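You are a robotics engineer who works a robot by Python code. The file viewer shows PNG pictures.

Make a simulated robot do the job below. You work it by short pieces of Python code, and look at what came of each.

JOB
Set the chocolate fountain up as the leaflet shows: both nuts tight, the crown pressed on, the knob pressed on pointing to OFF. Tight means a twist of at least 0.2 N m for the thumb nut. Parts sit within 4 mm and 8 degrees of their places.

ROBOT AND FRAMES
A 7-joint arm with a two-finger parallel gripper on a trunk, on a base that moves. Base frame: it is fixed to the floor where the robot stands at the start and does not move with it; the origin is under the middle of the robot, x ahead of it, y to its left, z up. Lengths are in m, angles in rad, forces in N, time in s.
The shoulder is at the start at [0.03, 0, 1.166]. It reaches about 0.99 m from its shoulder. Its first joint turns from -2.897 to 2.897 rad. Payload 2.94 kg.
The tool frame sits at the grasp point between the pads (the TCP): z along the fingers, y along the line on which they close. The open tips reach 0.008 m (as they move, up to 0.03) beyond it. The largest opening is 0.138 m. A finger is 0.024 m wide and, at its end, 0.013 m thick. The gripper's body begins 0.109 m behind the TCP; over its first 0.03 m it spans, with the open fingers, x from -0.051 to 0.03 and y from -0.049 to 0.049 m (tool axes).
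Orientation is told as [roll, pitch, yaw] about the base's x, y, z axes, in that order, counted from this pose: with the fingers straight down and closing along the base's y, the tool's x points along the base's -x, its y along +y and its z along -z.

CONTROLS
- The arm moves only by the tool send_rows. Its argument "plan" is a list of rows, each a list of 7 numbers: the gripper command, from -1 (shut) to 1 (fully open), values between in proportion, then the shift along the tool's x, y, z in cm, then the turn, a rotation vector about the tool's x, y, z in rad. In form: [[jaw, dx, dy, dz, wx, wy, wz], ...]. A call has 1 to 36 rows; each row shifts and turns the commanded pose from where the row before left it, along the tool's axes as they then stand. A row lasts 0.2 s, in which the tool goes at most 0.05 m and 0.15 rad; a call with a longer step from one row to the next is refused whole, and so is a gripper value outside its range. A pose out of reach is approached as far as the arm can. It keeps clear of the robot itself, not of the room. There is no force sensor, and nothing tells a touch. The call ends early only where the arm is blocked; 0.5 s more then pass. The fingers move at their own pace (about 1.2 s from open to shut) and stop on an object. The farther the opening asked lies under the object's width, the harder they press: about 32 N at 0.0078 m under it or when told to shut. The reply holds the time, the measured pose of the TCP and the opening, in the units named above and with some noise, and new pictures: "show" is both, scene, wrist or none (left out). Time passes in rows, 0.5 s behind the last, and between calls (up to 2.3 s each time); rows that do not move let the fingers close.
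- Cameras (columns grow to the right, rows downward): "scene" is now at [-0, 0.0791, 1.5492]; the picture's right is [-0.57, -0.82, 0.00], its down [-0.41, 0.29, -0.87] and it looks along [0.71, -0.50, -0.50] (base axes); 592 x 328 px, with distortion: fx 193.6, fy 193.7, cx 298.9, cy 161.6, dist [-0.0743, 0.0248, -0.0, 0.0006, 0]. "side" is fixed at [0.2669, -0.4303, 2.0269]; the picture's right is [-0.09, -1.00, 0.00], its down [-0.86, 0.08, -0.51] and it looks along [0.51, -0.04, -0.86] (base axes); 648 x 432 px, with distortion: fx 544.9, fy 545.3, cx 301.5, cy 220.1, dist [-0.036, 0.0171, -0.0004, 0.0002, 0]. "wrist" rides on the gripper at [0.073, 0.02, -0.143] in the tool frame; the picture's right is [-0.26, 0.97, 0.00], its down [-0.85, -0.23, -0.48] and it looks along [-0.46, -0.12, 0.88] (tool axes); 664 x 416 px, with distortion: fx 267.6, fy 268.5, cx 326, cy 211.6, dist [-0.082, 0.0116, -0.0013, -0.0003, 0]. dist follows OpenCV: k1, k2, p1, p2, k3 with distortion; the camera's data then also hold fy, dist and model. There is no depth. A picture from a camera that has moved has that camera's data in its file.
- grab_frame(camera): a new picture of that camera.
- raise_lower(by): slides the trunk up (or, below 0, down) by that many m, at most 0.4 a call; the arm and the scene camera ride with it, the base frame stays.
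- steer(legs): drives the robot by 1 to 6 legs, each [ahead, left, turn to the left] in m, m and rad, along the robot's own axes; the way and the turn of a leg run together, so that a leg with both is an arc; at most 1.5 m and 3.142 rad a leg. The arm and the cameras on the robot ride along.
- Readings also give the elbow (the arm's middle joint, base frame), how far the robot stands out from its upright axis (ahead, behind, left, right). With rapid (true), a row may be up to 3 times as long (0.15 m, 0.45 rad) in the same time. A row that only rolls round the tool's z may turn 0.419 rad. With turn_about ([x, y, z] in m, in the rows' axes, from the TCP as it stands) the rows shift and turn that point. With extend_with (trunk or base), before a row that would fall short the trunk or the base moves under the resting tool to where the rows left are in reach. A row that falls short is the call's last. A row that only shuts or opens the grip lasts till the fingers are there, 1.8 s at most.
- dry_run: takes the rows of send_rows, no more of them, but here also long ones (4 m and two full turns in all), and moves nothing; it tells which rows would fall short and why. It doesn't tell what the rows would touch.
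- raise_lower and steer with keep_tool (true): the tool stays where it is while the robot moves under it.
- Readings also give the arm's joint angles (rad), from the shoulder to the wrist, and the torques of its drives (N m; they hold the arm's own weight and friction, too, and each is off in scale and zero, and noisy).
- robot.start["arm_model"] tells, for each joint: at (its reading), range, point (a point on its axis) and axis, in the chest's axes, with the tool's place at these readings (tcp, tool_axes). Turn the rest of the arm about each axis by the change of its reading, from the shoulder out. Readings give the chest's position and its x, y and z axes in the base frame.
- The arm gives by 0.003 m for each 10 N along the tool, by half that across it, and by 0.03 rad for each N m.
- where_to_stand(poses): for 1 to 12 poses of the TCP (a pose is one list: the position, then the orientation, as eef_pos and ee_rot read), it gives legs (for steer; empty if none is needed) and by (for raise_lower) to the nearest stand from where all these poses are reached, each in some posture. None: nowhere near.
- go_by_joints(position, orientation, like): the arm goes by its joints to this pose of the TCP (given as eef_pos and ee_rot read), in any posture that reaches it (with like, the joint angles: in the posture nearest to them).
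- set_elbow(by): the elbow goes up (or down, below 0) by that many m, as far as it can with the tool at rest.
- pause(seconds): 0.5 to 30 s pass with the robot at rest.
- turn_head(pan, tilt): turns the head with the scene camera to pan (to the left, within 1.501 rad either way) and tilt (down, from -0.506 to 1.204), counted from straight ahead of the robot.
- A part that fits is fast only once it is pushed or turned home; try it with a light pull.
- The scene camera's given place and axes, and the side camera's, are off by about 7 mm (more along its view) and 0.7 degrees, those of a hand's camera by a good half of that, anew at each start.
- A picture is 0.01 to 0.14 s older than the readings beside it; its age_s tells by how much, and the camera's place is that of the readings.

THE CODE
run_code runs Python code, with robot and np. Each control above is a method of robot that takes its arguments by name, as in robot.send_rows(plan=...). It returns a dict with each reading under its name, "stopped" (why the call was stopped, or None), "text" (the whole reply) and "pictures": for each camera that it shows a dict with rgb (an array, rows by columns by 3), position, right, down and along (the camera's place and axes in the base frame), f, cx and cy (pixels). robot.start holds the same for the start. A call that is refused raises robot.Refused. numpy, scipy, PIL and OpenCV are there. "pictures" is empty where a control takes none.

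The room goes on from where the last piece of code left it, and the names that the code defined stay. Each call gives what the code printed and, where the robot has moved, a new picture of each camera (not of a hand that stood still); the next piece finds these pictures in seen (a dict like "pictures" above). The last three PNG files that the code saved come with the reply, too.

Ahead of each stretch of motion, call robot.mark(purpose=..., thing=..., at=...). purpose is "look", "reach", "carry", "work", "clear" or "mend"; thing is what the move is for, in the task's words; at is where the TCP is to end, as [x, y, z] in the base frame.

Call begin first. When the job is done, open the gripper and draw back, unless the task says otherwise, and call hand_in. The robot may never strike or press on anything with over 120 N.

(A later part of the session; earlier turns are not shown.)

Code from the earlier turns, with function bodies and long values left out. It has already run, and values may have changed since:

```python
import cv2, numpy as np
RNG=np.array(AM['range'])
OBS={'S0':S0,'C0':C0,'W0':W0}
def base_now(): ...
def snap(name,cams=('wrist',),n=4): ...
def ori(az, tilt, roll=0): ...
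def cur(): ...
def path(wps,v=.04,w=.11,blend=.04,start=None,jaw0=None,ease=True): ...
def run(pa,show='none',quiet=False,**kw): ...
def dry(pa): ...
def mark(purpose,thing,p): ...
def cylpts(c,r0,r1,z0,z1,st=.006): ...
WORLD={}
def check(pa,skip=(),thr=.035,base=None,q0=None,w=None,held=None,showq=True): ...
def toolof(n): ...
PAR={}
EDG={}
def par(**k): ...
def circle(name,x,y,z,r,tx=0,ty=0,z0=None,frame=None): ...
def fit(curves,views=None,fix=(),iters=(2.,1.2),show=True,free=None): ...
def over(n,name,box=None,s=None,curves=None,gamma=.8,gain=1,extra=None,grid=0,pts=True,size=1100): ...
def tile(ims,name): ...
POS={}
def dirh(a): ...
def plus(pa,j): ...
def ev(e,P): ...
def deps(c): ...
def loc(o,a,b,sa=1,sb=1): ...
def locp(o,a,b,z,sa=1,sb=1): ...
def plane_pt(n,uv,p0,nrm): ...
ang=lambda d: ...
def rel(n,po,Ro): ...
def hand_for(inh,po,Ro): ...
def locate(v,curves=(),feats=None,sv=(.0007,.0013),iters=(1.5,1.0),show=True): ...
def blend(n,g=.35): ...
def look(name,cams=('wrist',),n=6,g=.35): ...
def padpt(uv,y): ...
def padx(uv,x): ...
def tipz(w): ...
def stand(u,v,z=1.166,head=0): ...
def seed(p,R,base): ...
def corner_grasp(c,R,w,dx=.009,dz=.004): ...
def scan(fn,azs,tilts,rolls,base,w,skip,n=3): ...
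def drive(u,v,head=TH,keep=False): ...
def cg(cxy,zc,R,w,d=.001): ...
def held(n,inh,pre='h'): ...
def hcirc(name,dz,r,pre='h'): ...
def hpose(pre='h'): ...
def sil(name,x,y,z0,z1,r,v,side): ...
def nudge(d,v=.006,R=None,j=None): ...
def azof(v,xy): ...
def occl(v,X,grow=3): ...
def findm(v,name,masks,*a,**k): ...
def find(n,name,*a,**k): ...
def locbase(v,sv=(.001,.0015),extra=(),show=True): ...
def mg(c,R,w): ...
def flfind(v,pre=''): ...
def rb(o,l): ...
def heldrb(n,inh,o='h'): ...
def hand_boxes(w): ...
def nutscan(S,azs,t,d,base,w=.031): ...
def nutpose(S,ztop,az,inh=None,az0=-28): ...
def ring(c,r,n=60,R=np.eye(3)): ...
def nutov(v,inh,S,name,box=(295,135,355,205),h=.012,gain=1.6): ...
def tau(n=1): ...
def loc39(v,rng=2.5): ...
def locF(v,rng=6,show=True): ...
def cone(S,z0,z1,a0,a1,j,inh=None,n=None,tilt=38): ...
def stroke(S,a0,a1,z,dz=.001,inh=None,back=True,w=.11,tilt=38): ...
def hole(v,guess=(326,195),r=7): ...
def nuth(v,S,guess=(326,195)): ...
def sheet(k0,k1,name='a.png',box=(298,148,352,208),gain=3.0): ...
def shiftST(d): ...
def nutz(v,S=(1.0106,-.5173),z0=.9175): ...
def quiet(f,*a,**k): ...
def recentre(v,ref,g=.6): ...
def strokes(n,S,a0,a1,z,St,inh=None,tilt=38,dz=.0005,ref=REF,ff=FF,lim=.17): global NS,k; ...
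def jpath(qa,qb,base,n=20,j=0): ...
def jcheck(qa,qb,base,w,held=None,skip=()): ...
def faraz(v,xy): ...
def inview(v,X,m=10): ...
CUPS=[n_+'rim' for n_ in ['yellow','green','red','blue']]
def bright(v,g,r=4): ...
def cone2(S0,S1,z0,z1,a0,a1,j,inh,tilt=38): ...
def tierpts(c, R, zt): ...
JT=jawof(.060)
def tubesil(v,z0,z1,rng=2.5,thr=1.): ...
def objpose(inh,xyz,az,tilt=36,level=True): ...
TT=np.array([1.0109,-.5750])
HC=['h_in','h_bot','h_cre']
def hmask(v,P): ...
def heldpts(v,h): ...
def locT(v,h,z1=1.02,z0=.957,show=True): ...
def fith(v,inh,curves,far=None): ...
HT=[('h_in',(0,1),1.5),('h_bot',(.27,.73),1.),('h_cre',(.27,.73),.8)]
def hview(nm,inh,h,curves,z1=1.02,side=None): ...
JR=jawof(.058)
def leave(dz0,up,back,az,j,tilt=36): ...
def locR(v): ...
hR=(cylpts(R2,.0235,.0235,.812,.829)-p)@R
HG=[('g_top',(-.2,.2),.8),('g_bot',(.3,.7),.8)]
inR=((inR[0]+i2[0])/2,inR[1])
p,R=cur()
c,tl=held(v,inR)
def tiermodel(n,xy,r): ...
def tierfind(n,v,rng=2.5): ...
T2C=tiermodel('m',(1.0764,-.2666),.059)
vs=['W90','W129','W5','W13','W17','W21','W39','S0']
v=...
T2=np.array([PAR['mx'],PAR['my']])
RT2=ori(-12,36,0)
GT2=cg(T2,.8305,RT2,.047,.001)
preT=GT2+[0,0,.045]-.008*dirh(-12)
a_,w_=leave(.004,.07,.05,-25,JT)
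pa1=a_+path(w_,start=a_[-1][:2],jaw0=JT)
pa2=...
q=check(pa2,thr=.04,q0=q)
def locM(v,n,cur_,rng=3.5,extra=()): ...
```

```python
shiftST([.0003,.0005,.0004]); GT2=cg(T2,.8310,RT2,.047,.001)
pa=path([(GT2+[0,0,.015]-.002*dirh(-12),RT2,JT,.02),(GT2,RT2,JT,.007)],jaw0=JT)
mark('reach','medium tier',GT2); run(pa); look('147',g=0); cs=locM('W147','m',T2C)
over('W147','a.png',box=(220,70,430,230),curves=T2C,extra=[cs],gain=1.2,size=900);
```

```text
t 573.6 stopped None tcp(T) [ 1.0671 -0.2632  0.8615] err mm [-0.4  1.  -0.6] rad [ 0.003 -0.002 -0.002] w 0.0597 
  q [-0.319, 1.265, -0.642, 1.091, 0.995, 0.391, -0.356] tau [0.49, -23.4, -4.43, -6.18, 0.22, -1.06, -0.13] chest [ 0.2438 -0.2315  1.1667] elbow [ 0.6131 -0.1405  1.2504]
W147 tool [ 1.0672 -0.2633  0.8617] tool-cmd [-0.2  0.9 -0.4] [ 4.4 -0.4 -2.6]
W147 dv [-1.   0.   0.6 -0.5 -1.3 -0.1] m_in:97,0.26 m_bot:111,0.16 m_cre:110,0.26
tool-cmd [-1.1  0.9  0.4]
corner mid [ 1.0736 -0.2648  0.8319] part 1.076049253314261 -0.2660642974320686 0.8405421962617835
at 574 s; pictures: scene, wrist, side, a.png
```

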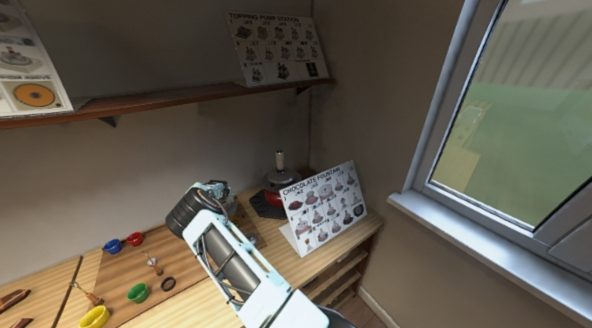

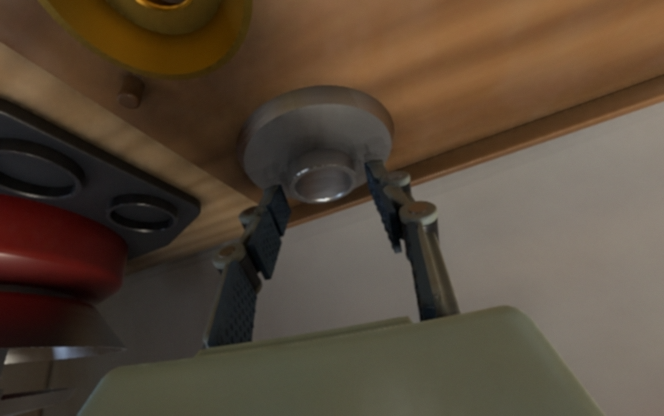

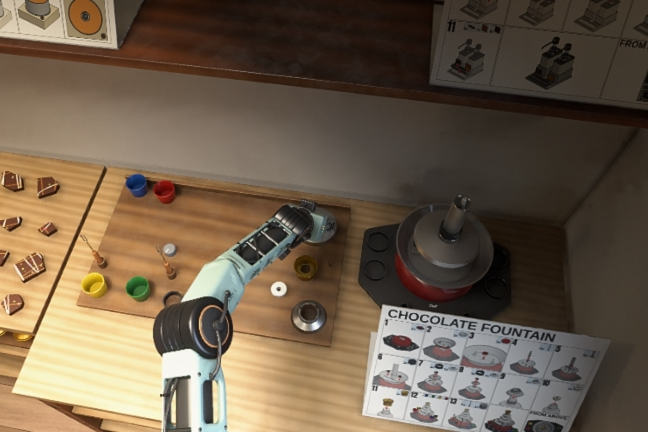

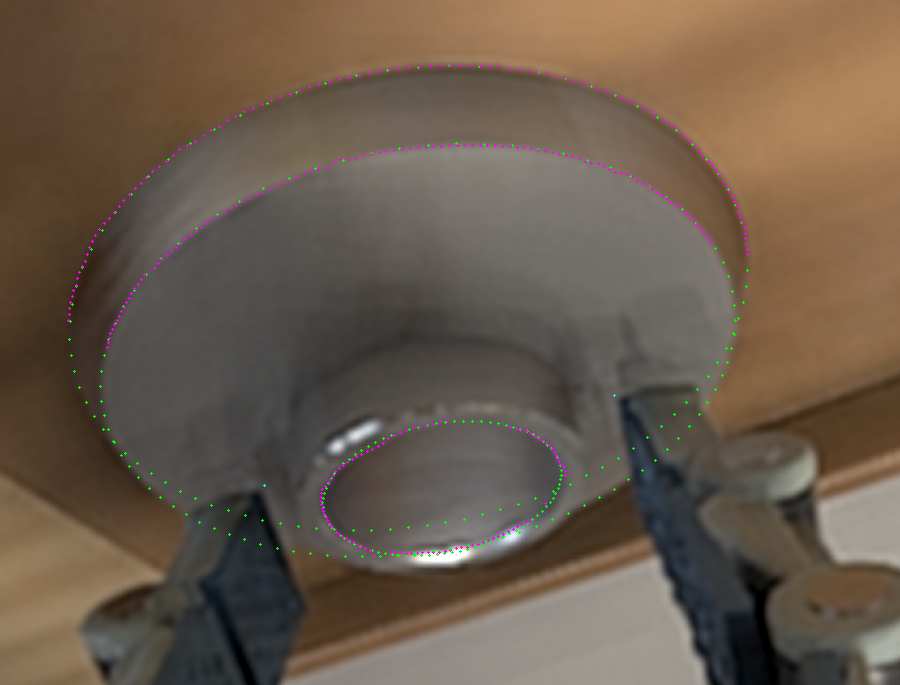

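```python
run(plus(nudge(np.array([0,-.0004,-.001])+.0015*dirh(-12),v=.004),-1)); look('148',g=0); cs=locM('W148','m',T2C)
inT=rel('W148',np.array([PAR['mx'],PAR['my'],PAR['mz0']+.0291]),np.eye(3)); print(inT[0]*1e3)
p,R=toolof('W148'); hT=(tierpts(T2,.058,.8405)-p)@R; WORLD.pop('t2',None)
hcirc('h_in',0,.0195); hcirc('h_bot',-.0291,PAR['mR']); hcirc('h_cre',-.0197,PAR['mCR'])
TT=np.array([1.0108,-.5750]); pH,RH=objpose(inT,np.r_[TT,1.109+.029+.009],-24); pH=pH-[.001,0,.001]
p,R=cur()
pa=path([(p+[0,0,.03],R,-1,.015),(p+[-.04,-.02,.16],ori(-15,36,0),-1),((1.0,-.42,1.17),ori(-21,36,0),-1),(pH+[-.002,.03,.006],RH,-1),(pH,RH,-1,.012)],v=.04)
check(pa,w=.047,held=hT,thr=.05); print(dry(pa))
```

```text
t 575.6 stopped None tcp(T) [ 1.0703 -0.2651  0.8615] err mm [ 1.3 -0.2  0.4] rad [ 0.003 -0.002 -0.002] w 0.0475 
  q [-0.316, 1.269, -0.644, 1.082, 0.993, 0.394, -0.353] tau [0.07, -22.81, -5.09, -6.47, 0.11, -1.18, -0.02] chest [ 0.2439 -0.2316  1.1667] elbow [ 0.6143 -0.1444  1.2467]
W148 tool [ 1.0683 -0.266   0.8613] tool-cmd [-0.6 -1.   0.2] [ 4.8 -1.7 -2.5]
W148 dv [-0.8  1.6  0.4 -0.  -1.4  0.4] m_in:95,0.31 m_bot:110,0.20 m_cre:108,0.28
tool-cmd [-1.3  0.6  0.8]
corner mid [ 1.0753 -0.2658  0.8308] part 1.076049253314261 -0.2660642974320686 0.8405421962617835
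[ 5.6637 -0.0434 22.257 ]
rows 18 ik err 0.0001 reach 0.680 q [ 0.12  0.96 -0.87  0.81  0.88  0.99 -0.35] {'tray': (4, 'held', 0), 'auger': (12, 'held', 13), 'table': (15, 'held', 0), 'tube': (24, 'held', 13), 'crown': (44, 'held', 2)}
every row is in reach
at 576 s; pictures: scene, wrist, side
```

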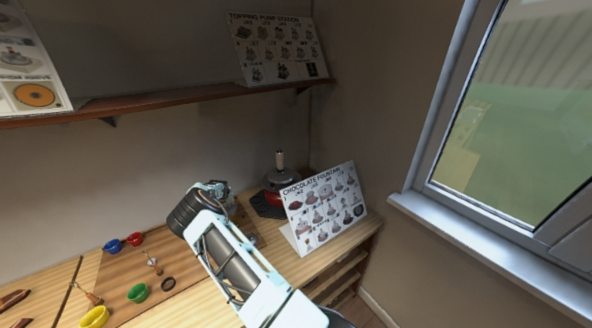

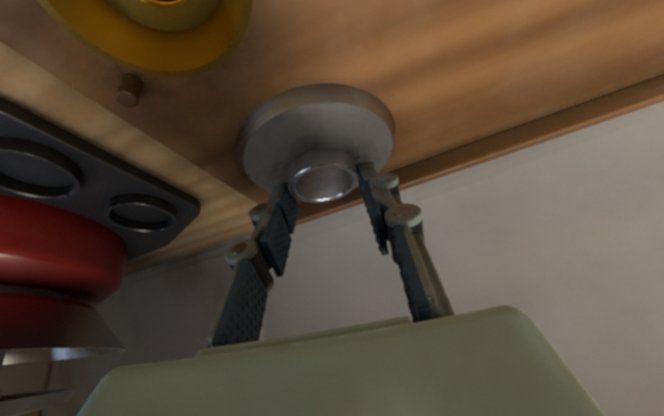

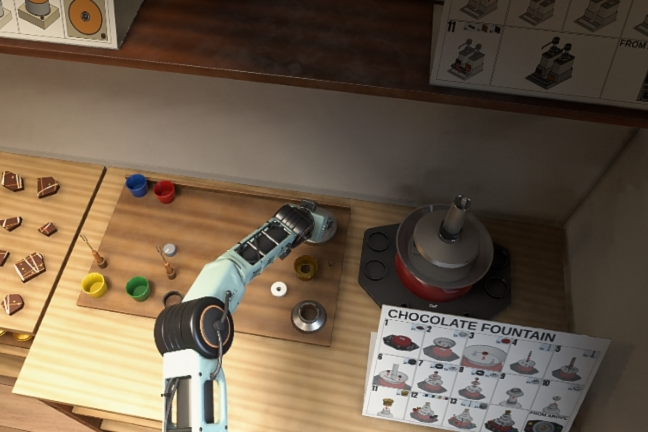

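```python
pa=path([(p+[0,0,.03],R,-1,.015),(p+[-.04,-.02,.16],ori(-15,36,0),-1),((1.0,-.42,1.175),ori(-21,36,0),-1),(pH+[-.002,.03,.008],RH,-1),(pH,RH,-1,.015),(pH-[0,0,.016],RH,-1,.008)],v=.04)
check(pa,w=.047,held=hT,thr=.03)
mark('carry','medium tier',pa[-1][0]); run(pa)
def hview(nm,inh,h,curves,z0=1.0,z1=1.05,side=None):
    look(nm,('wrist','side'),g=0); v='W'+nm; cs=locT(v,h,z0=z0,z1=z1); i2=fith(v,inh,curves); hw=dict((k_,PAR[k_]) for k_ in ['hx','hy','hz','htx','hty'])
    p,R=toolof(v); print('  tool-cmd',((p-cur()[0])*1e3).round(1),'in-hand',(i2[0]*1e3).round(1))
    if side:
        a=faraz('S'+nm,TT); find('S'+nm,side,2,arc=(a+.5,a+.74),pol=0,thr=1.,step=1.); fit([side],views=['S'+nm],free=['hx','hy']); PAR.update(hw)
    return i2,cs
i2,cs=hview('149',inT,hT,HT,z1=1.04,side='h_bot')
over('W149','a.png',box=(170,0,450,220),curves=HC+['Brim','seatRF']+cs,gain=1.4);
```

```text
rows 20 ik err 0.0001 reach 0.678 q [ 0.11  0.96 -0.86  0.85  0.89  0.95 -0.37] {'tray': (4, 'held', 0), 'table': (15, 'held', 0), 'auger': (16, 'held', 13), 'tube': (22, 'held', 19)}
t 580.1 stopped None tcp(T) [ 1.0019 -0.572   1.1524] err mm [-0.1 -0.4  1.1] rad [-0.    -0.003  0.005] w 0.0475 
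  q [0.11, 0.958, -0.853, 0.855, 0.894, 0.944, -0.379] tau [0.79, -22.33, -4.18, -8.01, 0.37, -1.08, -0.05] chest [ 0.2447 -0.2314  1.1653] elbow [ 0.577  -0.2927  1.3564]
W149 tool [ 1.0015 -0.5707  1.1524] tool-cmd [-0.4  0.9  1.1] [-0.4 -4.   4.2]
W149 dv [-0.2 -2.2 -1.1  2.7 -1.9 -1.4] Brim:42,0.36 seatRF:35,0.40 tsW1491:14,0.38 tsW149-1:12,0.08
hx 1009.2(0.1)  hy -576.5(0.1)  hz 1129.9(0.1)  htx 11.6(2.5)  hty -0.5(2.7)
    W149/h_in:70,0.36 W149/h_bot:119,0.27 W149/h_cre:114,0.33
  tool-cmd [-0.5 -1.3  0. ] in-hand [ 5.8 -0.3 22.3]
hx 1009.8(0.3)  hy -575.9(0.5)
    S149/h_bot:41,0.10
at 580 s; pictures: scene, wrist, side, a.png
```

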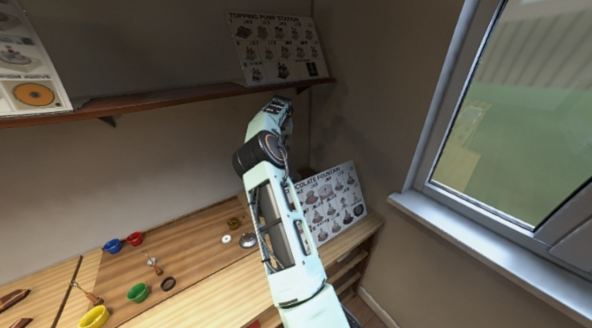

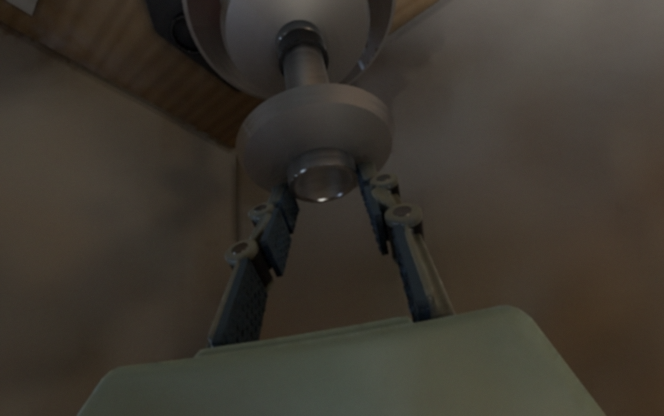

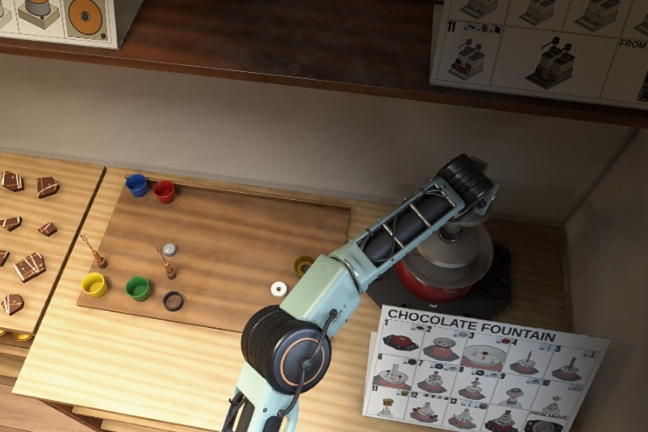

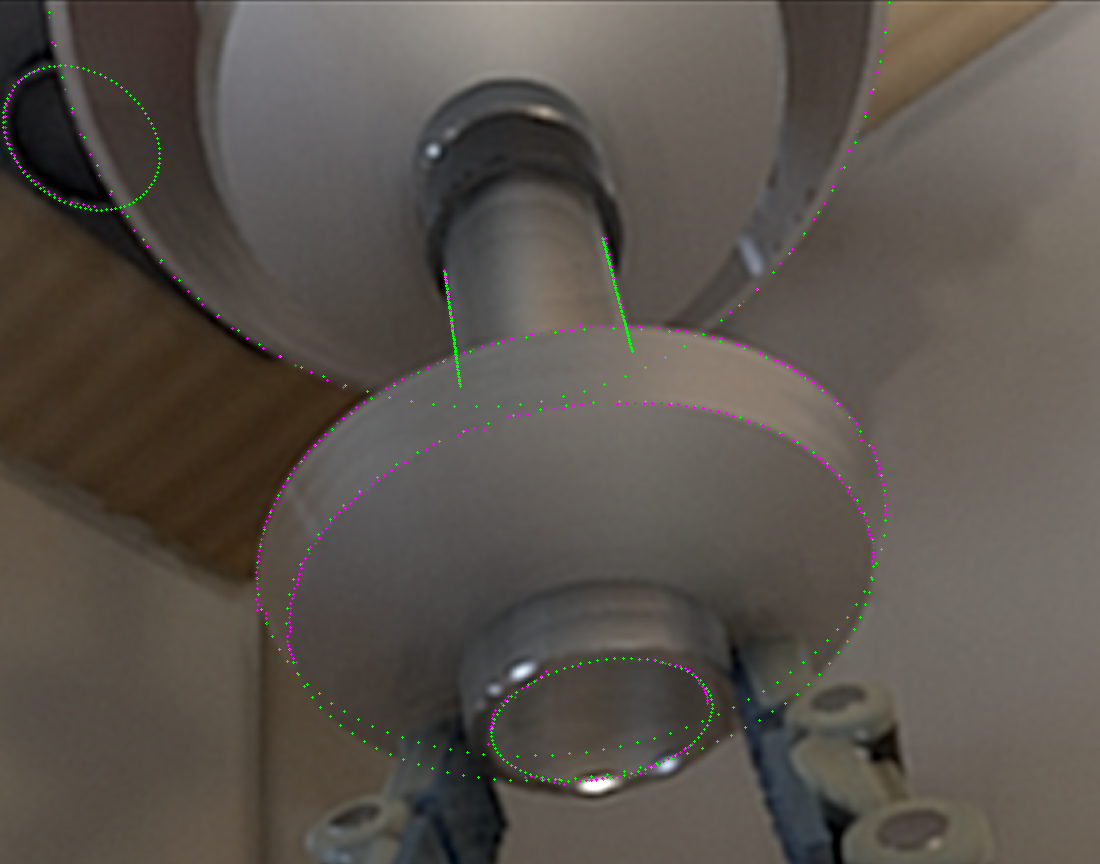

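```python
inT=i2; p,R=cur()
run(path([(p+[.0017,.0008,-.002],R,-1,.003),(p+[.0017,.0008,-.015],R,-1,.004)])); i2,cs=hview('150',inT,hT,HT,z1=1.03,side='h_bot')
```

```text
t 582.0 stopped None tcp(T) [ 1.0028 -0.571   1.1368] err mm [-0.8 -0.2  0.5] rad [-0.    -0.004  0.001] w 0.0475 
  q [0.101, 0.963, -0.841, 0.89, 0.899, 0.908, -0.396] tau [0.28, -22.61, -4.51, -8.05, 0.26, -0.95, -0.02] chest [ 0.2449 -0.2315  1.1653] elbow [ 0.5817 -0.2894  1.3524]
W150 tool [ 1.0028 -0.5703  1.1378] tool-cmd [-0.9  0.5  1.5] [ 0.4 -5.4  3.3]
W150 dv [-0.9  0.8  3.   1.6 -0.7 -1.7] Brim:43,0.20 seatRF:34,0.45 tsW1501:8,0.70 tsW150-1:5,0.40
hx 1009.7(0.1)  hy -573.0(0.1)  hz 1119.4(0.1)  htx 11.7(2.4)  hty 5.5(2.5)
    W150/h_in:91,0.26 W150/h_bot:116,0.31 W150/h_cre:111,0.29
  tool-cmd [-1.8  1.2  4.4] in-hand [ 5.8 -0.2 22.2]
hx 1007.3(0.3)  hy -574.1(0.5)
    S150/h_bot:40,0.08
at 582 s; pictures: scene, wrist, side
```

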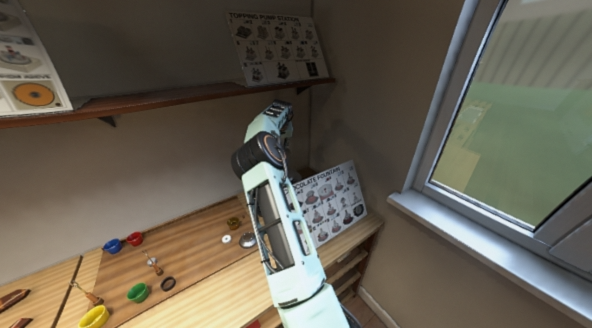

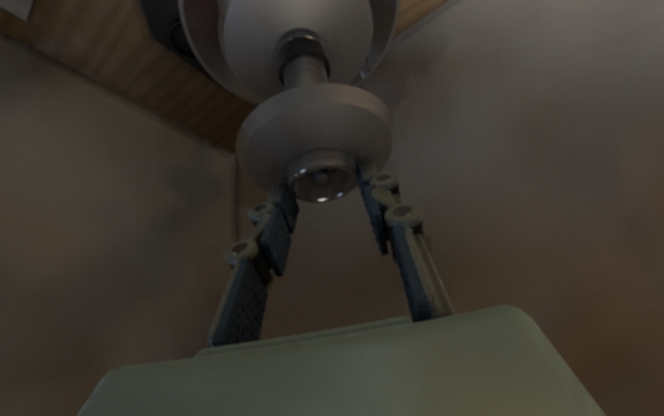

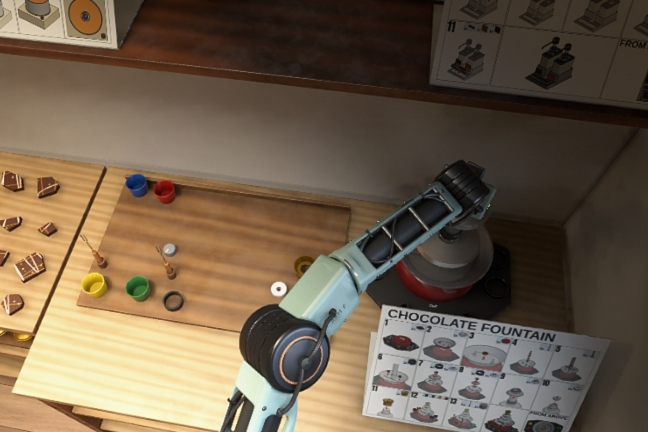

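```python
p,R=cur(); run(path([(p+[0,0,-.012],R,-1,.008),(p+[-.0003,0,-.081],R,-1,.016),(p+[-.0003,0,-.0935],R,-1,.004)])); i2,cs=hview('151',inT,hT,HT[1:],z1=0)
```

```text
t 584.6 stopped None tcp(T) [ 1.0053 -0.5712  1.0472] err mm [ 1.9 -0.4  4.4] rad [-0.004 -0.006  0.004] w 0.0475 
  q [0.084, 1.028, -0.777, 1.033, 0.984, 0.726, -0.518] tau [0.42, -18.89, -2.92, -5.49, 0.11, -0.06, 0.0] chest [ 0.2438 -0.2324  1.1658] elbow [ 0.5898 -0.2871  1.3321]
W151 tool [ 1.0032 -0.5704  1.0475] tool-cmd [-0.1  0.4  4.6] [-3.2 -6.2  3.4]
W151 dv [ 0.1  0.  -0.2 -0.1 -0.1 -0.9] Brim:45,0.15 seatRF:16,0.41
hx 1011.3(0.2)  hy -574.2(0.1)  hz 1025.6(0.4)  htx 11.9(3.8)  hty 18.3(5.2)
    W151/h_bot:119,0.25 W151/h_cre:108,0.32
  tool-cmd [-0.1  0.3  4.5] in-hand [ 5.9 -0.3 22.7]
at 585 s; pictures: scene, wrist, side
```

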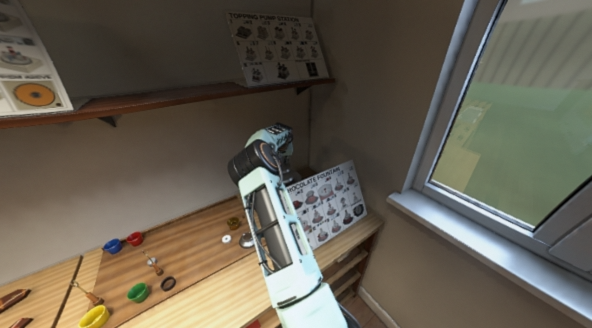

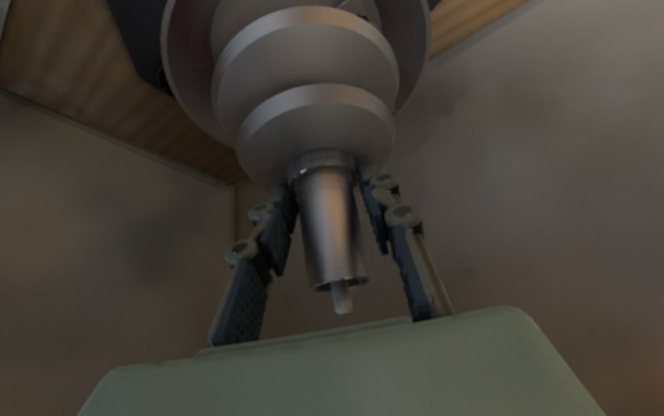

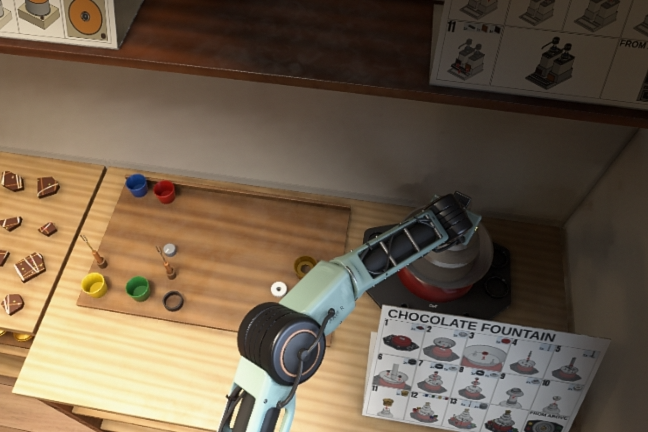

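```python
WORLD['T2']=tierpts(TT,.058,1.025)
R1p=POS['ring1'][:2]
scan(lambda R:cg(R1p,.8155,R,.046,.004),[-20,-10,0,10,20],[36],[0],base_now(),.057,('tray','table','ring1'),n=3)
RR=ori(5,36,0); GR=cg(R1p,.8150,RR,.046,.003); preR=GR+[0,0,.045]-.008*dirh(5)
a_,w_=leave(.003,.035,.05,-24,JR)
pa1=a_+path(w_,start=a_[-1][:2],jaw0=JR); q=check(pa1[1:],thr=.04)
pa2=path([((.90,-.40,1.08),ori(-16,36,0),JR),(preR+[-.01,-.06,.07],RR,JR),(preR,RR,JR,.02)],start=pa1[-1][:2],jaw0=JR); q=check(pa2,thr=.05,q0=q)
check(path([(GR,RR,JR)],start=(preR,RR),jaw0=JR),q0=q,skip=('ring1',))
```

```text
roll 0 tilt 36 az -20 r0.514 10:green/k1 30:forkR/tip 88:knob/tip [-1.3  1.1 -0.8  1.7  0.2  0.3  1.1]
roll 0 tilt 36 az -10 r0.490 12:green/k1 37:forkR/tip 94:knob/tip [-1.2  1.  -0.7  1.8  0.2  0.1  0.9]
roll 0 tilt 36 az 0 r0.470 15:green/k1 42:forkR/tip 101:knob/tip [-1.1  1.  -0.5  1.9  0.2 -0.1  0.7]
roll 0 tilt 36 az 10 r0.455 18:green/tip 48:forkR/tip 107:knob/tip [-0.9  0.9 -0.4  1.9  0.1 -0.2  0.4]
roll 0 tilt 36 az 20 r0.447 18:green/tip 53:forkR/tip 111:knob/tip [-0.7  0.8 -0.2  2.   0.1 -0.3  0.2]
rows 6 ik err 0.0000 reach 0.652 q [-0.01  0.85 -0.79  1.29  0.97  0.68 -0.6 ] {'T2': (3, 'tip', 0), 'tube': (9, 'tip', 0), 'R1': (20, 'tip', 0), 'auger': (30, 'tip', 1), 'T1': (38, 'tip', 0)}
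rows 21 ik err 0.0001 reach 0.600 q [-0.78  0.73 -0.19  1.97  1.13 -0.22 -0.6 ] {'tube': (25, 'tip', 0), 'green': (26, 'tip', 20), 'ring1': (32, 'tip', 20), 'T2': (41, 'tip', 0), 'auger': (49, 'tip', 0), 'tray': (49, 'tip', 20)}
rows 3 ik err 0.0000 reach 0.463 q [-0.68  0.85 -0.08  1.92  0.98 -0.31 -0.48] {'tray': (5, 'tip', 2), 'table': (16, 'tip', 2), 'green': (16, 'k1', 2)}
at 585 s; pictures: none, as the robot has not moved
```

```python
mark('clear','medium tier',pa1[-1][0]); run(pa1,quiet=True); snap('152',('wrist',),6)
mark('reach','black ring',preR); run(pa2); look('153',g=0)
def locR1(v,rng=3.5):
    a=faraz(v,R1p); find(v,'r1top',rng,arc=(a-.2,a+.2),pol=1,thr=5); find(v,'r1bot',rng,arc=(a+.3,a+.7),pol=1,thr=5)
    for n_ in ['green','red','blue']:
        if inview(v,POS[n_]): a=faraz(v,POS[n_]); find(v,n_+'rim',rng,arc=(a-.22,a+.22),thr=5,step=1.)
    for k_ in [k_ for k_ in EDG if k_[0]==v and len(EDG[k_]['d'])<6]: del EDG[k_]
    locate(v,['r1top','r1bot']+CUPS,sv=(.0012,.002)); p,R=toolof(v); print((p-cur()[0])*1e3)
    w=OBS[v]['width']; cs=np.array([p+R@[.012,s*w/2,tipz(w)] for s in(1,-1)]); print('corner mid',cs.mean(0),R1p); return cs
locR1('W153'); over('W153','a.png',box=(200,50,500,280),curves=['r1top','r1bot']+CUPS,size=900);
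```

```text
t 591.3 stopped None tcp(T) [0.7959 0.0394 0.8889] err mm [-0.   0.4 -2.2] rad [-0.005  0.002 -0.003] w 0.0581 
  q [-0.766, 0.735, -0.173, 1.974, 1.159, -0.236, -0.628] tau [0.97, -17.55, -0.96, -5.03, -0.21, -0.94, -0.04] chest [ 0.2436 -0.2325  1.167 ] elbow [ 0.4731 -0.0531  1.4137]
W153 tool [0.7947 0.0396 0.8911] tool-cmd [-1.2  0.5 -0. ] [-4.  -0.5 -2.3]
W153 dv [ 0.   0.  -1.6 -1.7  1.4  1.3] r1top:40,0.17 r1bot:44,0.07 greenrim:66,0.29 bluerim:12,0.03
[-1.2654  0.6223 -1.7615]
corner mid [0.8021 0.0401 0.8587] [0.8146 0.0407]
at 591 s; pictures: scene, wrist, side, a.png
```

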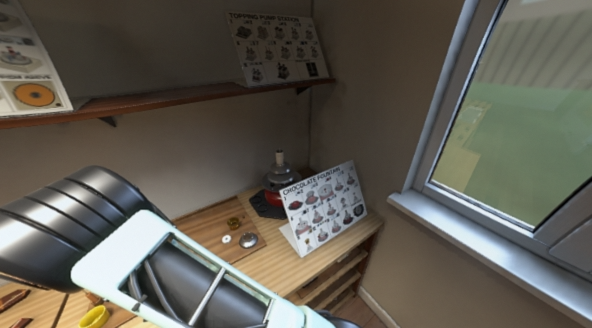

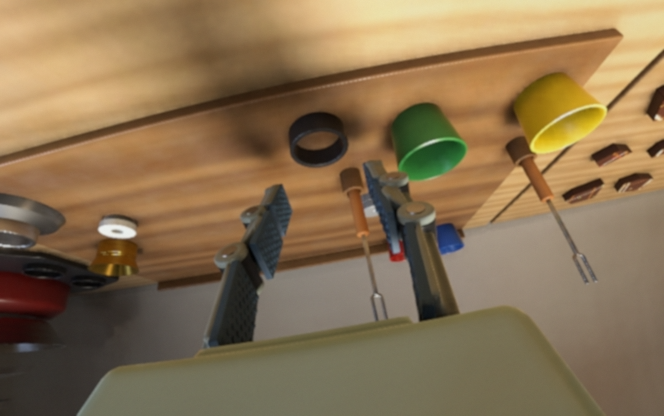

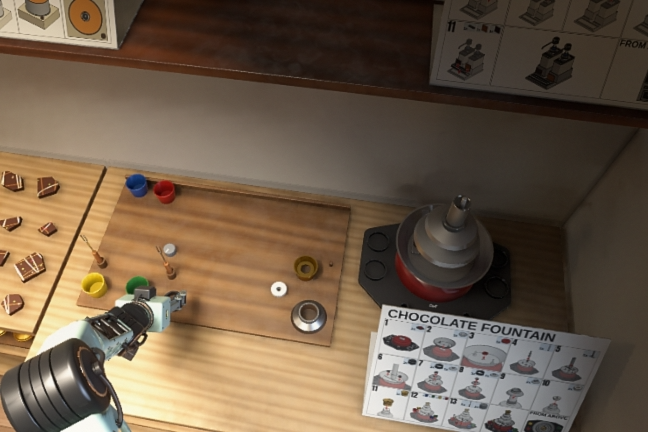

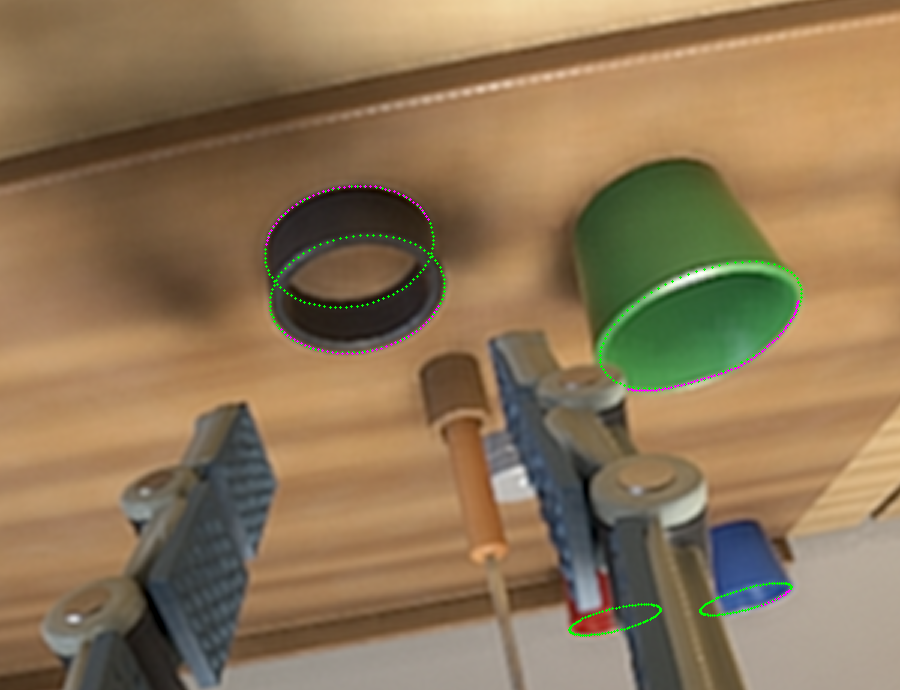

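```python
shiftST([-.0008,.0004,-.0013])
pa=path([(GR+[0,0,.015]-.002*dirh(5),RR,JR,.02),(GR,RR,JR,.008)],jaw0=JR)
mark('reach','black ring',GR); run(plus(plus(pa,JR),-1)); look('154',g=0); cs=locR1('W154')
inR=rel('W154',np.array([PAR['r1x'],PAR['r1y'],PAR['r1z']]),np.eye(3)); print(inR[0]*1e3)
over('W154','a.png',box=(260,120,400,230),curves=['r1top','r1bot'],extra=[cs],size=800,gain=1.3);
```

```text
t 593.8 stopped None tcp(T) [0.8045 0.0389 0.8469] err mm [ 0.6 -0.8  0.8] rad [-0.004 -0.001 -0.003] w 0.0471 
  q [-0.668, 0.846, -0.068, 1.922, 0.997, -0.314, -0.503] tau [0.44, -17.95, -0.27, -4.73, -0.14, -0.91, -0.08] chest [ 0.2436 -0.2325  1.1669] elbow [ 0.5037 -0.054   1.3799]
W154 tool [0.8044 0.0386 0.8474] tool-cmd [ 0.5 -1.2  1.3] [-5.1  0.5 -2.9]
W154 dv [-0.3  1.3 -2.7  0.1 -1.3  1.5] r1top:38,0.23 r1bot:47,0.08 greenrim:76,0.39 bluerim:21,0.11
[ 0.3728  0.3056 -1.1855]
corner mid [0.812  0.0405 0.8138] [0.8146 0.0407]
[ 1.6618 -0.1705 19.9168]
at 594 s; pictures: scene, wrist, side, a.png
```

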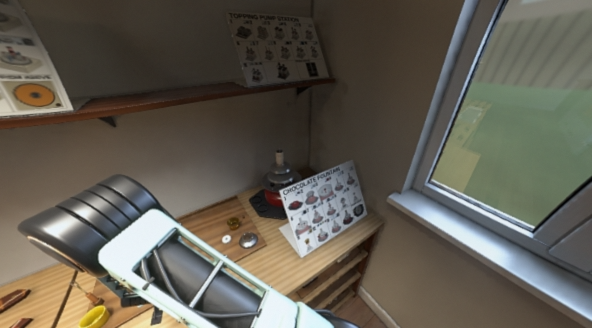

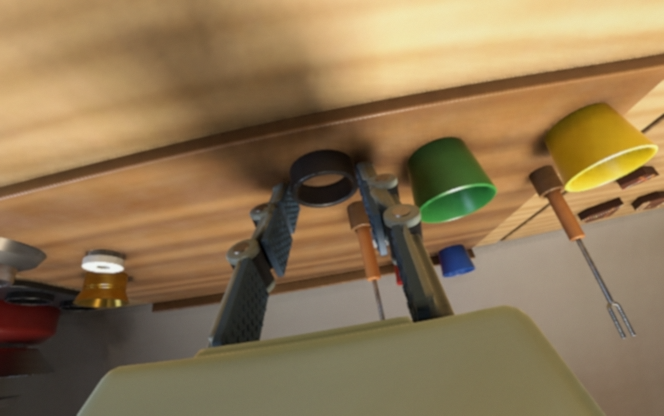

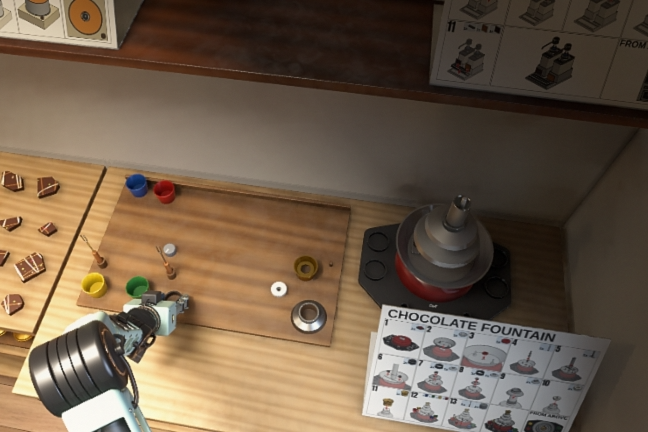

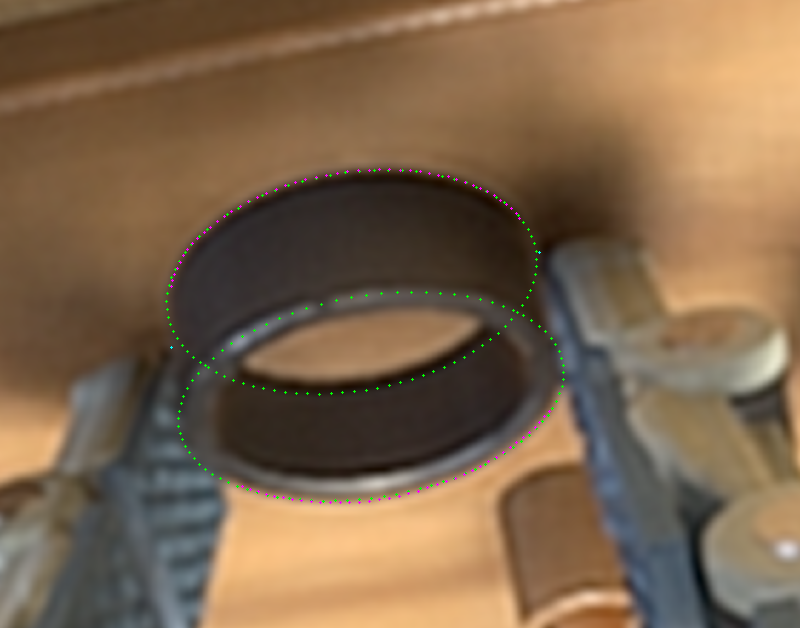

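```python
p,R=toolof('W154'); hR=(cylpts(R1p,.0235,.0235,.811,.828)-p)@R; WORLD.pop('ring1',None)
pH,RH=objpose(inR,np.r_[TT,1.109+.017+.008],-25); pH=pH-[.0005,0,0]
p,R=cur()
pa=path([(p+[-.002,0,.03],R,-1,.015),(p+[-.005,-.05,.15],ori(0,36,0),-1),((.93,-.38,1.16),ori(-20,36,0),-1),(pH+[-.008,.025,.008],RH,-1),(pH,RH,-1,.015),(pH-[0,0,.016],RH,-1,.008)],v=.04)
check(pa,w=.047,held=hR,thr=.04)
mark('carry','black ring',pa[-1][0]); run(pa); look('155',g=0); v='W155'; cs=locT(v,hR,z0=1.035,z1=1.085)
c,tl=held(v,inR); print(c,tl); i2=fith(v,inR,HG); print(i2[0]*1e3); held(v,inR)
over(v,'a.png',box=(270,90,380,220),curves=['g_top','g_bot','ttop','ttin']+cs,gain=1.8);
```

```text
rows 26 ik err 0.0002 reach 0.672 q [ 0.55  0.86  0.28  0.9   2.84 -0.79 -3.  ] {'tube': (5, 'held', 25), 'tray': (6, 'held', 0), 'auger': (12, 'held', 21), 'table': (17, 'held', 0), 'green': (21, 'tip', 1), 'forkR': (39, 'held', 0)}
t 599.5 stopped None tcp(T) [ 1.0023 -0.571   1.1369] err mm [ 1.3 -0.6  1.8] rad [-0.001 -0.005  0.003] w 0.0471 
  q [0.752, 0.946, 0.789, 0.897, 2.316, -0.883, -2.793] tau [0.66, -21.97, 4.82, -7.54, -0.33, 1.17, -0.03] chest [ 0.2436 -0.2316  1.1656] elbow [ 0.5115 -0.4228  1.3548]
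W155 tool [ 1.0016 -0.5704  1.1364] tool-cmd [ 0.6 -0.   1.3] [-1.9 -5.2  1.6]
W155 dv [-0.4 -1.6 -0.1  1.4 -1.4 -2. ] Brim:41,0.22 seatRF:32,0.41 tsW1551:31,0.12 tsW155-1:30,0.10
[ 1.0106 -0.5768  1.1194] [-0.0005 -0.0066  0.    ]
hx 1013.0(0.5)  hy -578.0(0.3)  hz 1117.4(0.4)  htx -21.3(8.2)  hty -17.0(8.9)
    W155/g_top:48,0.14 W155/g_bot:61,0.19
[ 0.6425 -0.2501 23.1052]
at 599 s; pictures: scene, wrist, side, a.png
```

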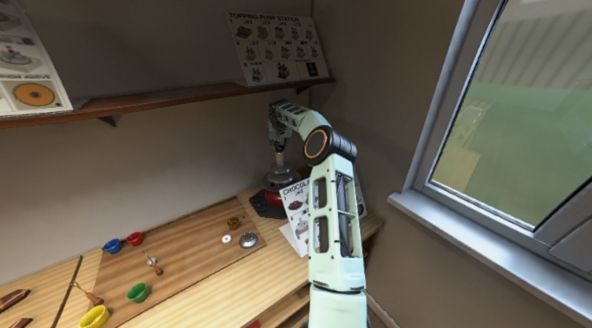

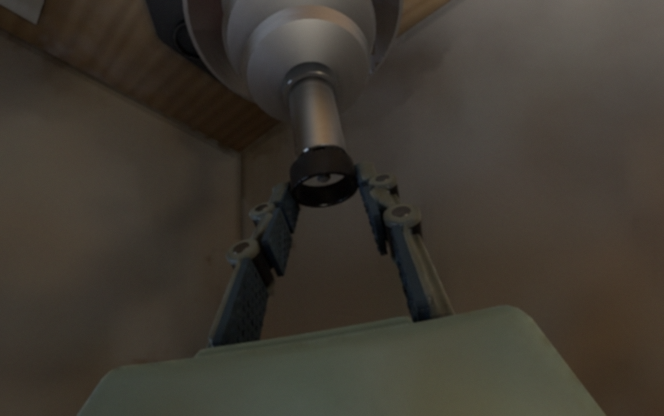

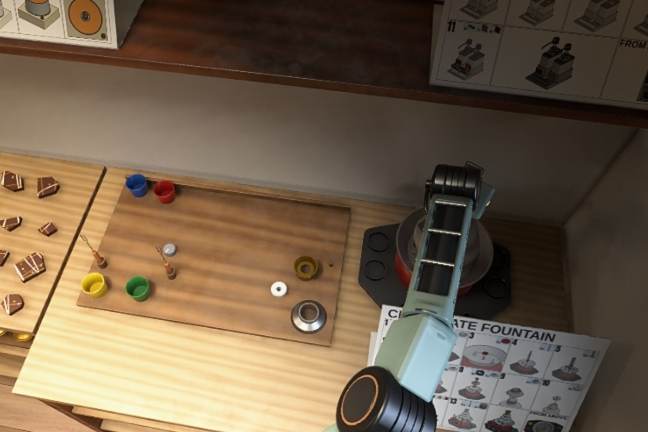

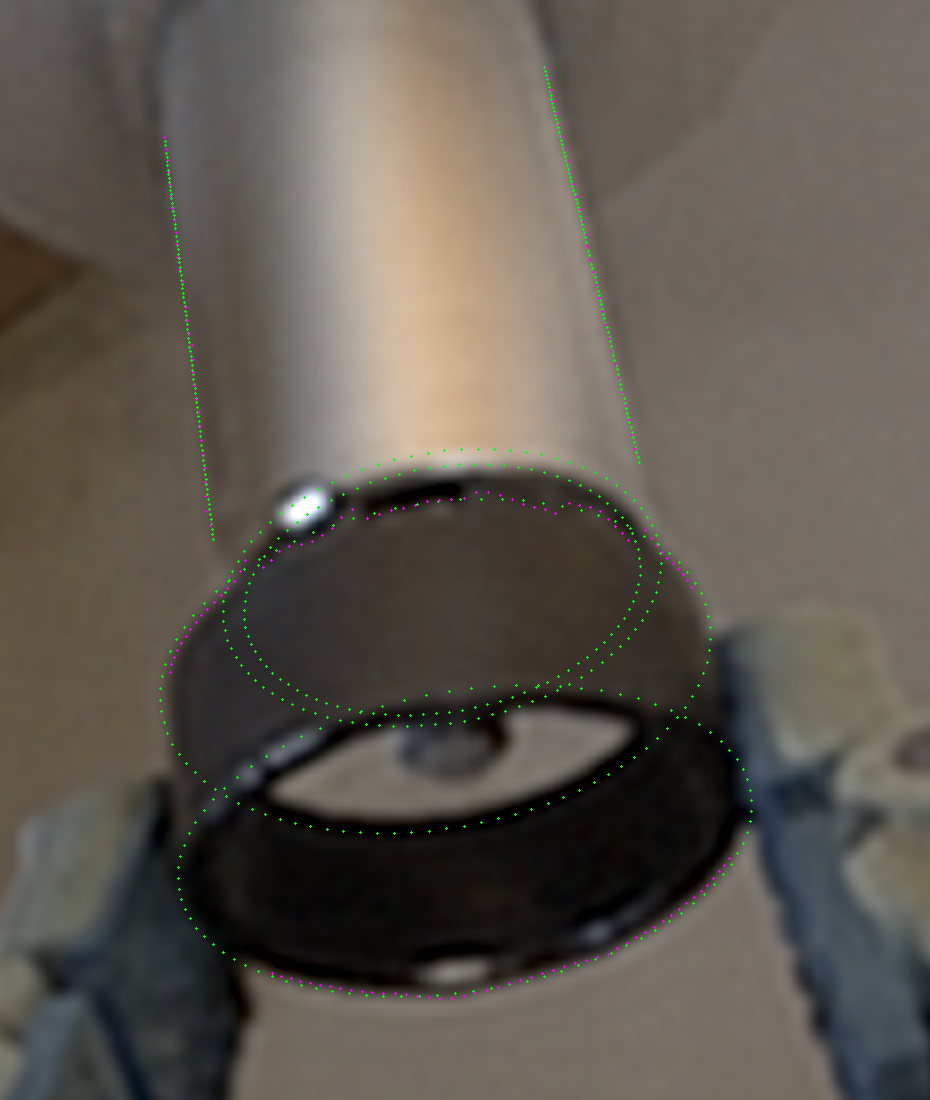

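```python
inR=(inR[0]*.35+i2[0]*.65,inR[1]); p,R=cur()
pa=path([(p+[-.0008,.0024,-.002],R,-1,.003),(p+[-.0008,.0024,-.014],R,-1,.004)]); print(dry(pa+path([(p+[-.0008,.0024,-.08],R,-1)],start=pa[-1][:2])))
run(pa); look('156',g=0); v='W156'; cs=locT(v,hR,z0=1.035,z1=1.075)
c,tl=held(v,inR); print(c,tl)
over(v,'a.png',box=(270,110,380,230),curves=['g_top','g_bot','ttop']+cs,gain=1.8,size=800);
```

```text
every row is in reach
t 600.8 stopped None tcp(T) [ 1.0009 -0.5691  1.1235] err mm [ 0.7 -1.1  2.4] rad [-0.002 -0.006  0.003] w 0.0471 
  q [0.761, 0.946, 0.782, 0.941, 2.304, -0.848, -2.766] tau [0.7, -21.56, 4.7, -7.29, -0.34, 1.07, -0.08] chest [ 0.2435 -0.2315  1.1656] elbow [ 0.5106 -0.4257  1.355 ]
W156 tool [ 1.0009 -0.568   1.1234] tool-cmd [0.6 0.  2.4] [-1.3 -5.7  2.7]
W156 dv [-0.5 -1.6 -0.4  1.7 -1.  -2.3] Brim:46,0.22 seatRF:31,0.46 tsW1561:25,0.08 tsW156-1:25,0.17
[ 1.0112 -0.5751  1.1047] [ 0.0003 -0.0067  0.    ]
at 601 s; pictures: scene, wrist, side, a.png
```

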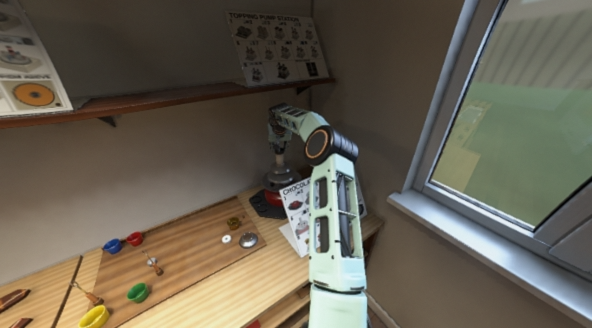

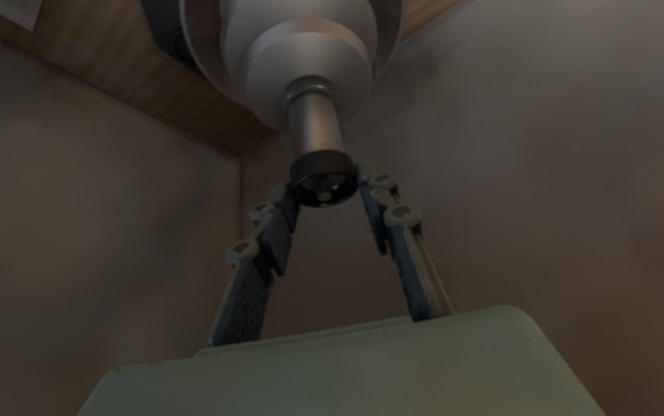

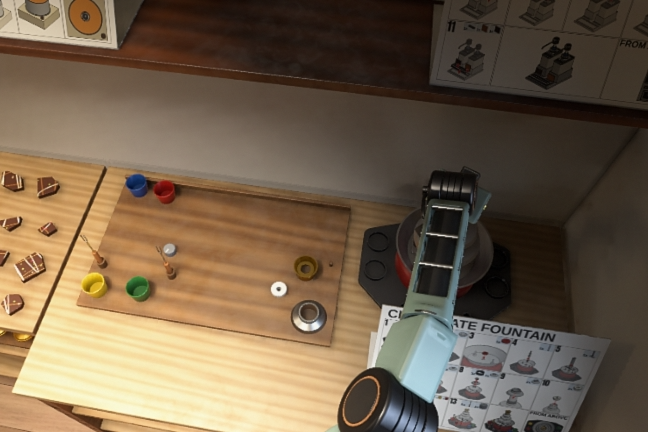

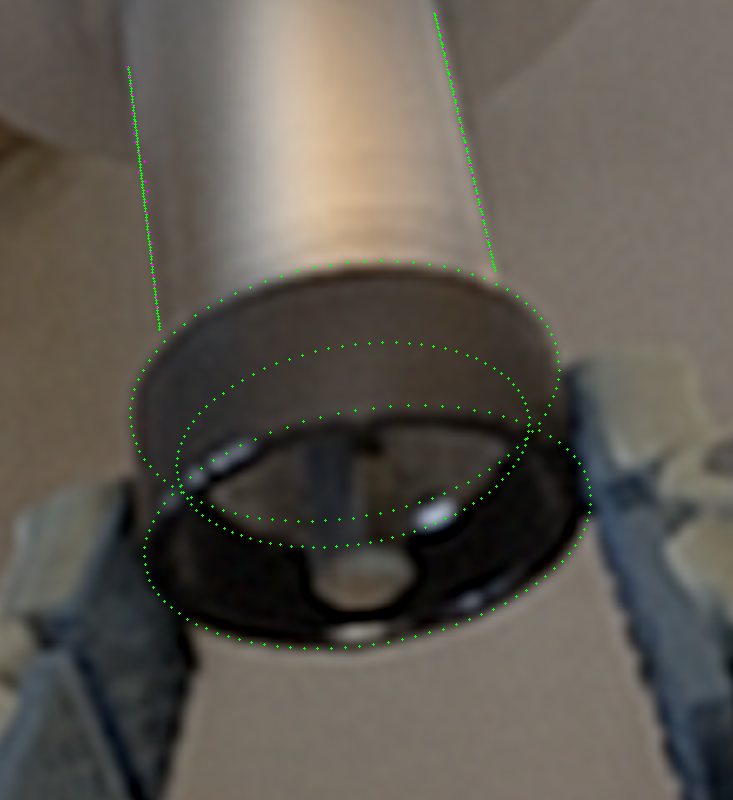

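```python
p,R=cur(); run(path([(p+[-.0002,0,-.053],R,-1,.016),(p+[-.0002,0,-.065],R,-1,.004)])); look('157',g=0); v='W157'; cs=locT(v,hR,z0=1.0,z1=0)
c,tl=held(v,inR); print(c,tl)
over(v,'b.png',box=(250,110,400,230),curves=['g_top','g_bot'],gain=1.8,size=700);
T3C=tiermodel('k',(.8296,-.2851),.044)
for v in ['W36','W37','W139','W5','W13','W27','W28','S0']:
    if inview(v,[.8296,-.2851,.83]): tierfind('k',v,3.5 if v[0]=='W' else 2)
fit(T3C,iters=(2.5,2,1.2))
tile([cv2.resize(over(v,None,curves=T3C,size=450,gain=1.1),(450,400)) for v in ['W36','W139','W13','W28']],'a.png'); print(RNG)
```

```text
t 602.8 stopped None tcp(T) [ 1.003  -0.5683  1.0609] err mm [ 3.  -0.3  4.8] rad [ 0.001 -0.005  0.   ] w 0.0471 
  q [0.77, 0.993, 0.745, 1.031, 2.241, -0.728, -2.688] tau [0.6, -17.07, 3.38, -4.17, 0.03, -0.05, -0.02] chest [ 0.2434 -0.2322  1.1659] elbow [ 0.5165 -0.4369  1.3428]
W157 tool [ 1.0002 -0.5688  1.0633] tool-cmd [ 0.2 -0.8  7.2] [-0.1 -5.9  0.5]
W157 dv [ 0.1  0.2 -0.8 -0.2  0.6 -1.2] Brim:48,0.12 seatRF:18,0.28
[ 1.0112 -0.5742  1.0441] [-0.0004 -0.0053  0.    ]
kCR 38.2(0.1)  kR 43.1(0.0)  kx 829.6(0.0)  ky -285.6(0.1)  kz0 810.6(0.1)
    W36/k_in:99,0.23 W36/k_bot:119,0.28 W36/k_cre:89,0.15 W37/k_in:81,0.74 W37/k_bot:77,0.45 W37/k_cre:95,1.17 W139/k_in:38,0.29 W139/k_bot:68,0.32 W139/k_cre:53,0.14 W5/k_in:86,0.34 W5/k_bot:55,0.08 W5/k_cre:35,0.44 W13/k_in:79,0.20 W13/k_bot:52,0.15 W13/k_cre:35,0.50 W27/k_in:84,0.80 W27/k_bot:66,0.10 W27/k_cre:49,0.44 W28/k_in:110,0.67 W28/k_bot:86,0.11 W28/k_cre:64,0.34 S0/k_in:51,0.19 S0/k_bot:33,0.16 S0/k_cre:23,0.18
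[[-2.8623  2.8623]
 [-1.4661  2.0595]
 [-2.5656  2.5656]
 [ 0.0349  2.5656]
 [-2.8623  2.8623]
 [-2.0071  2.0071]
 [-3.002   3.002 ]]
at 603 s; pictures: scene, wrist, side, b.png, a.png
```

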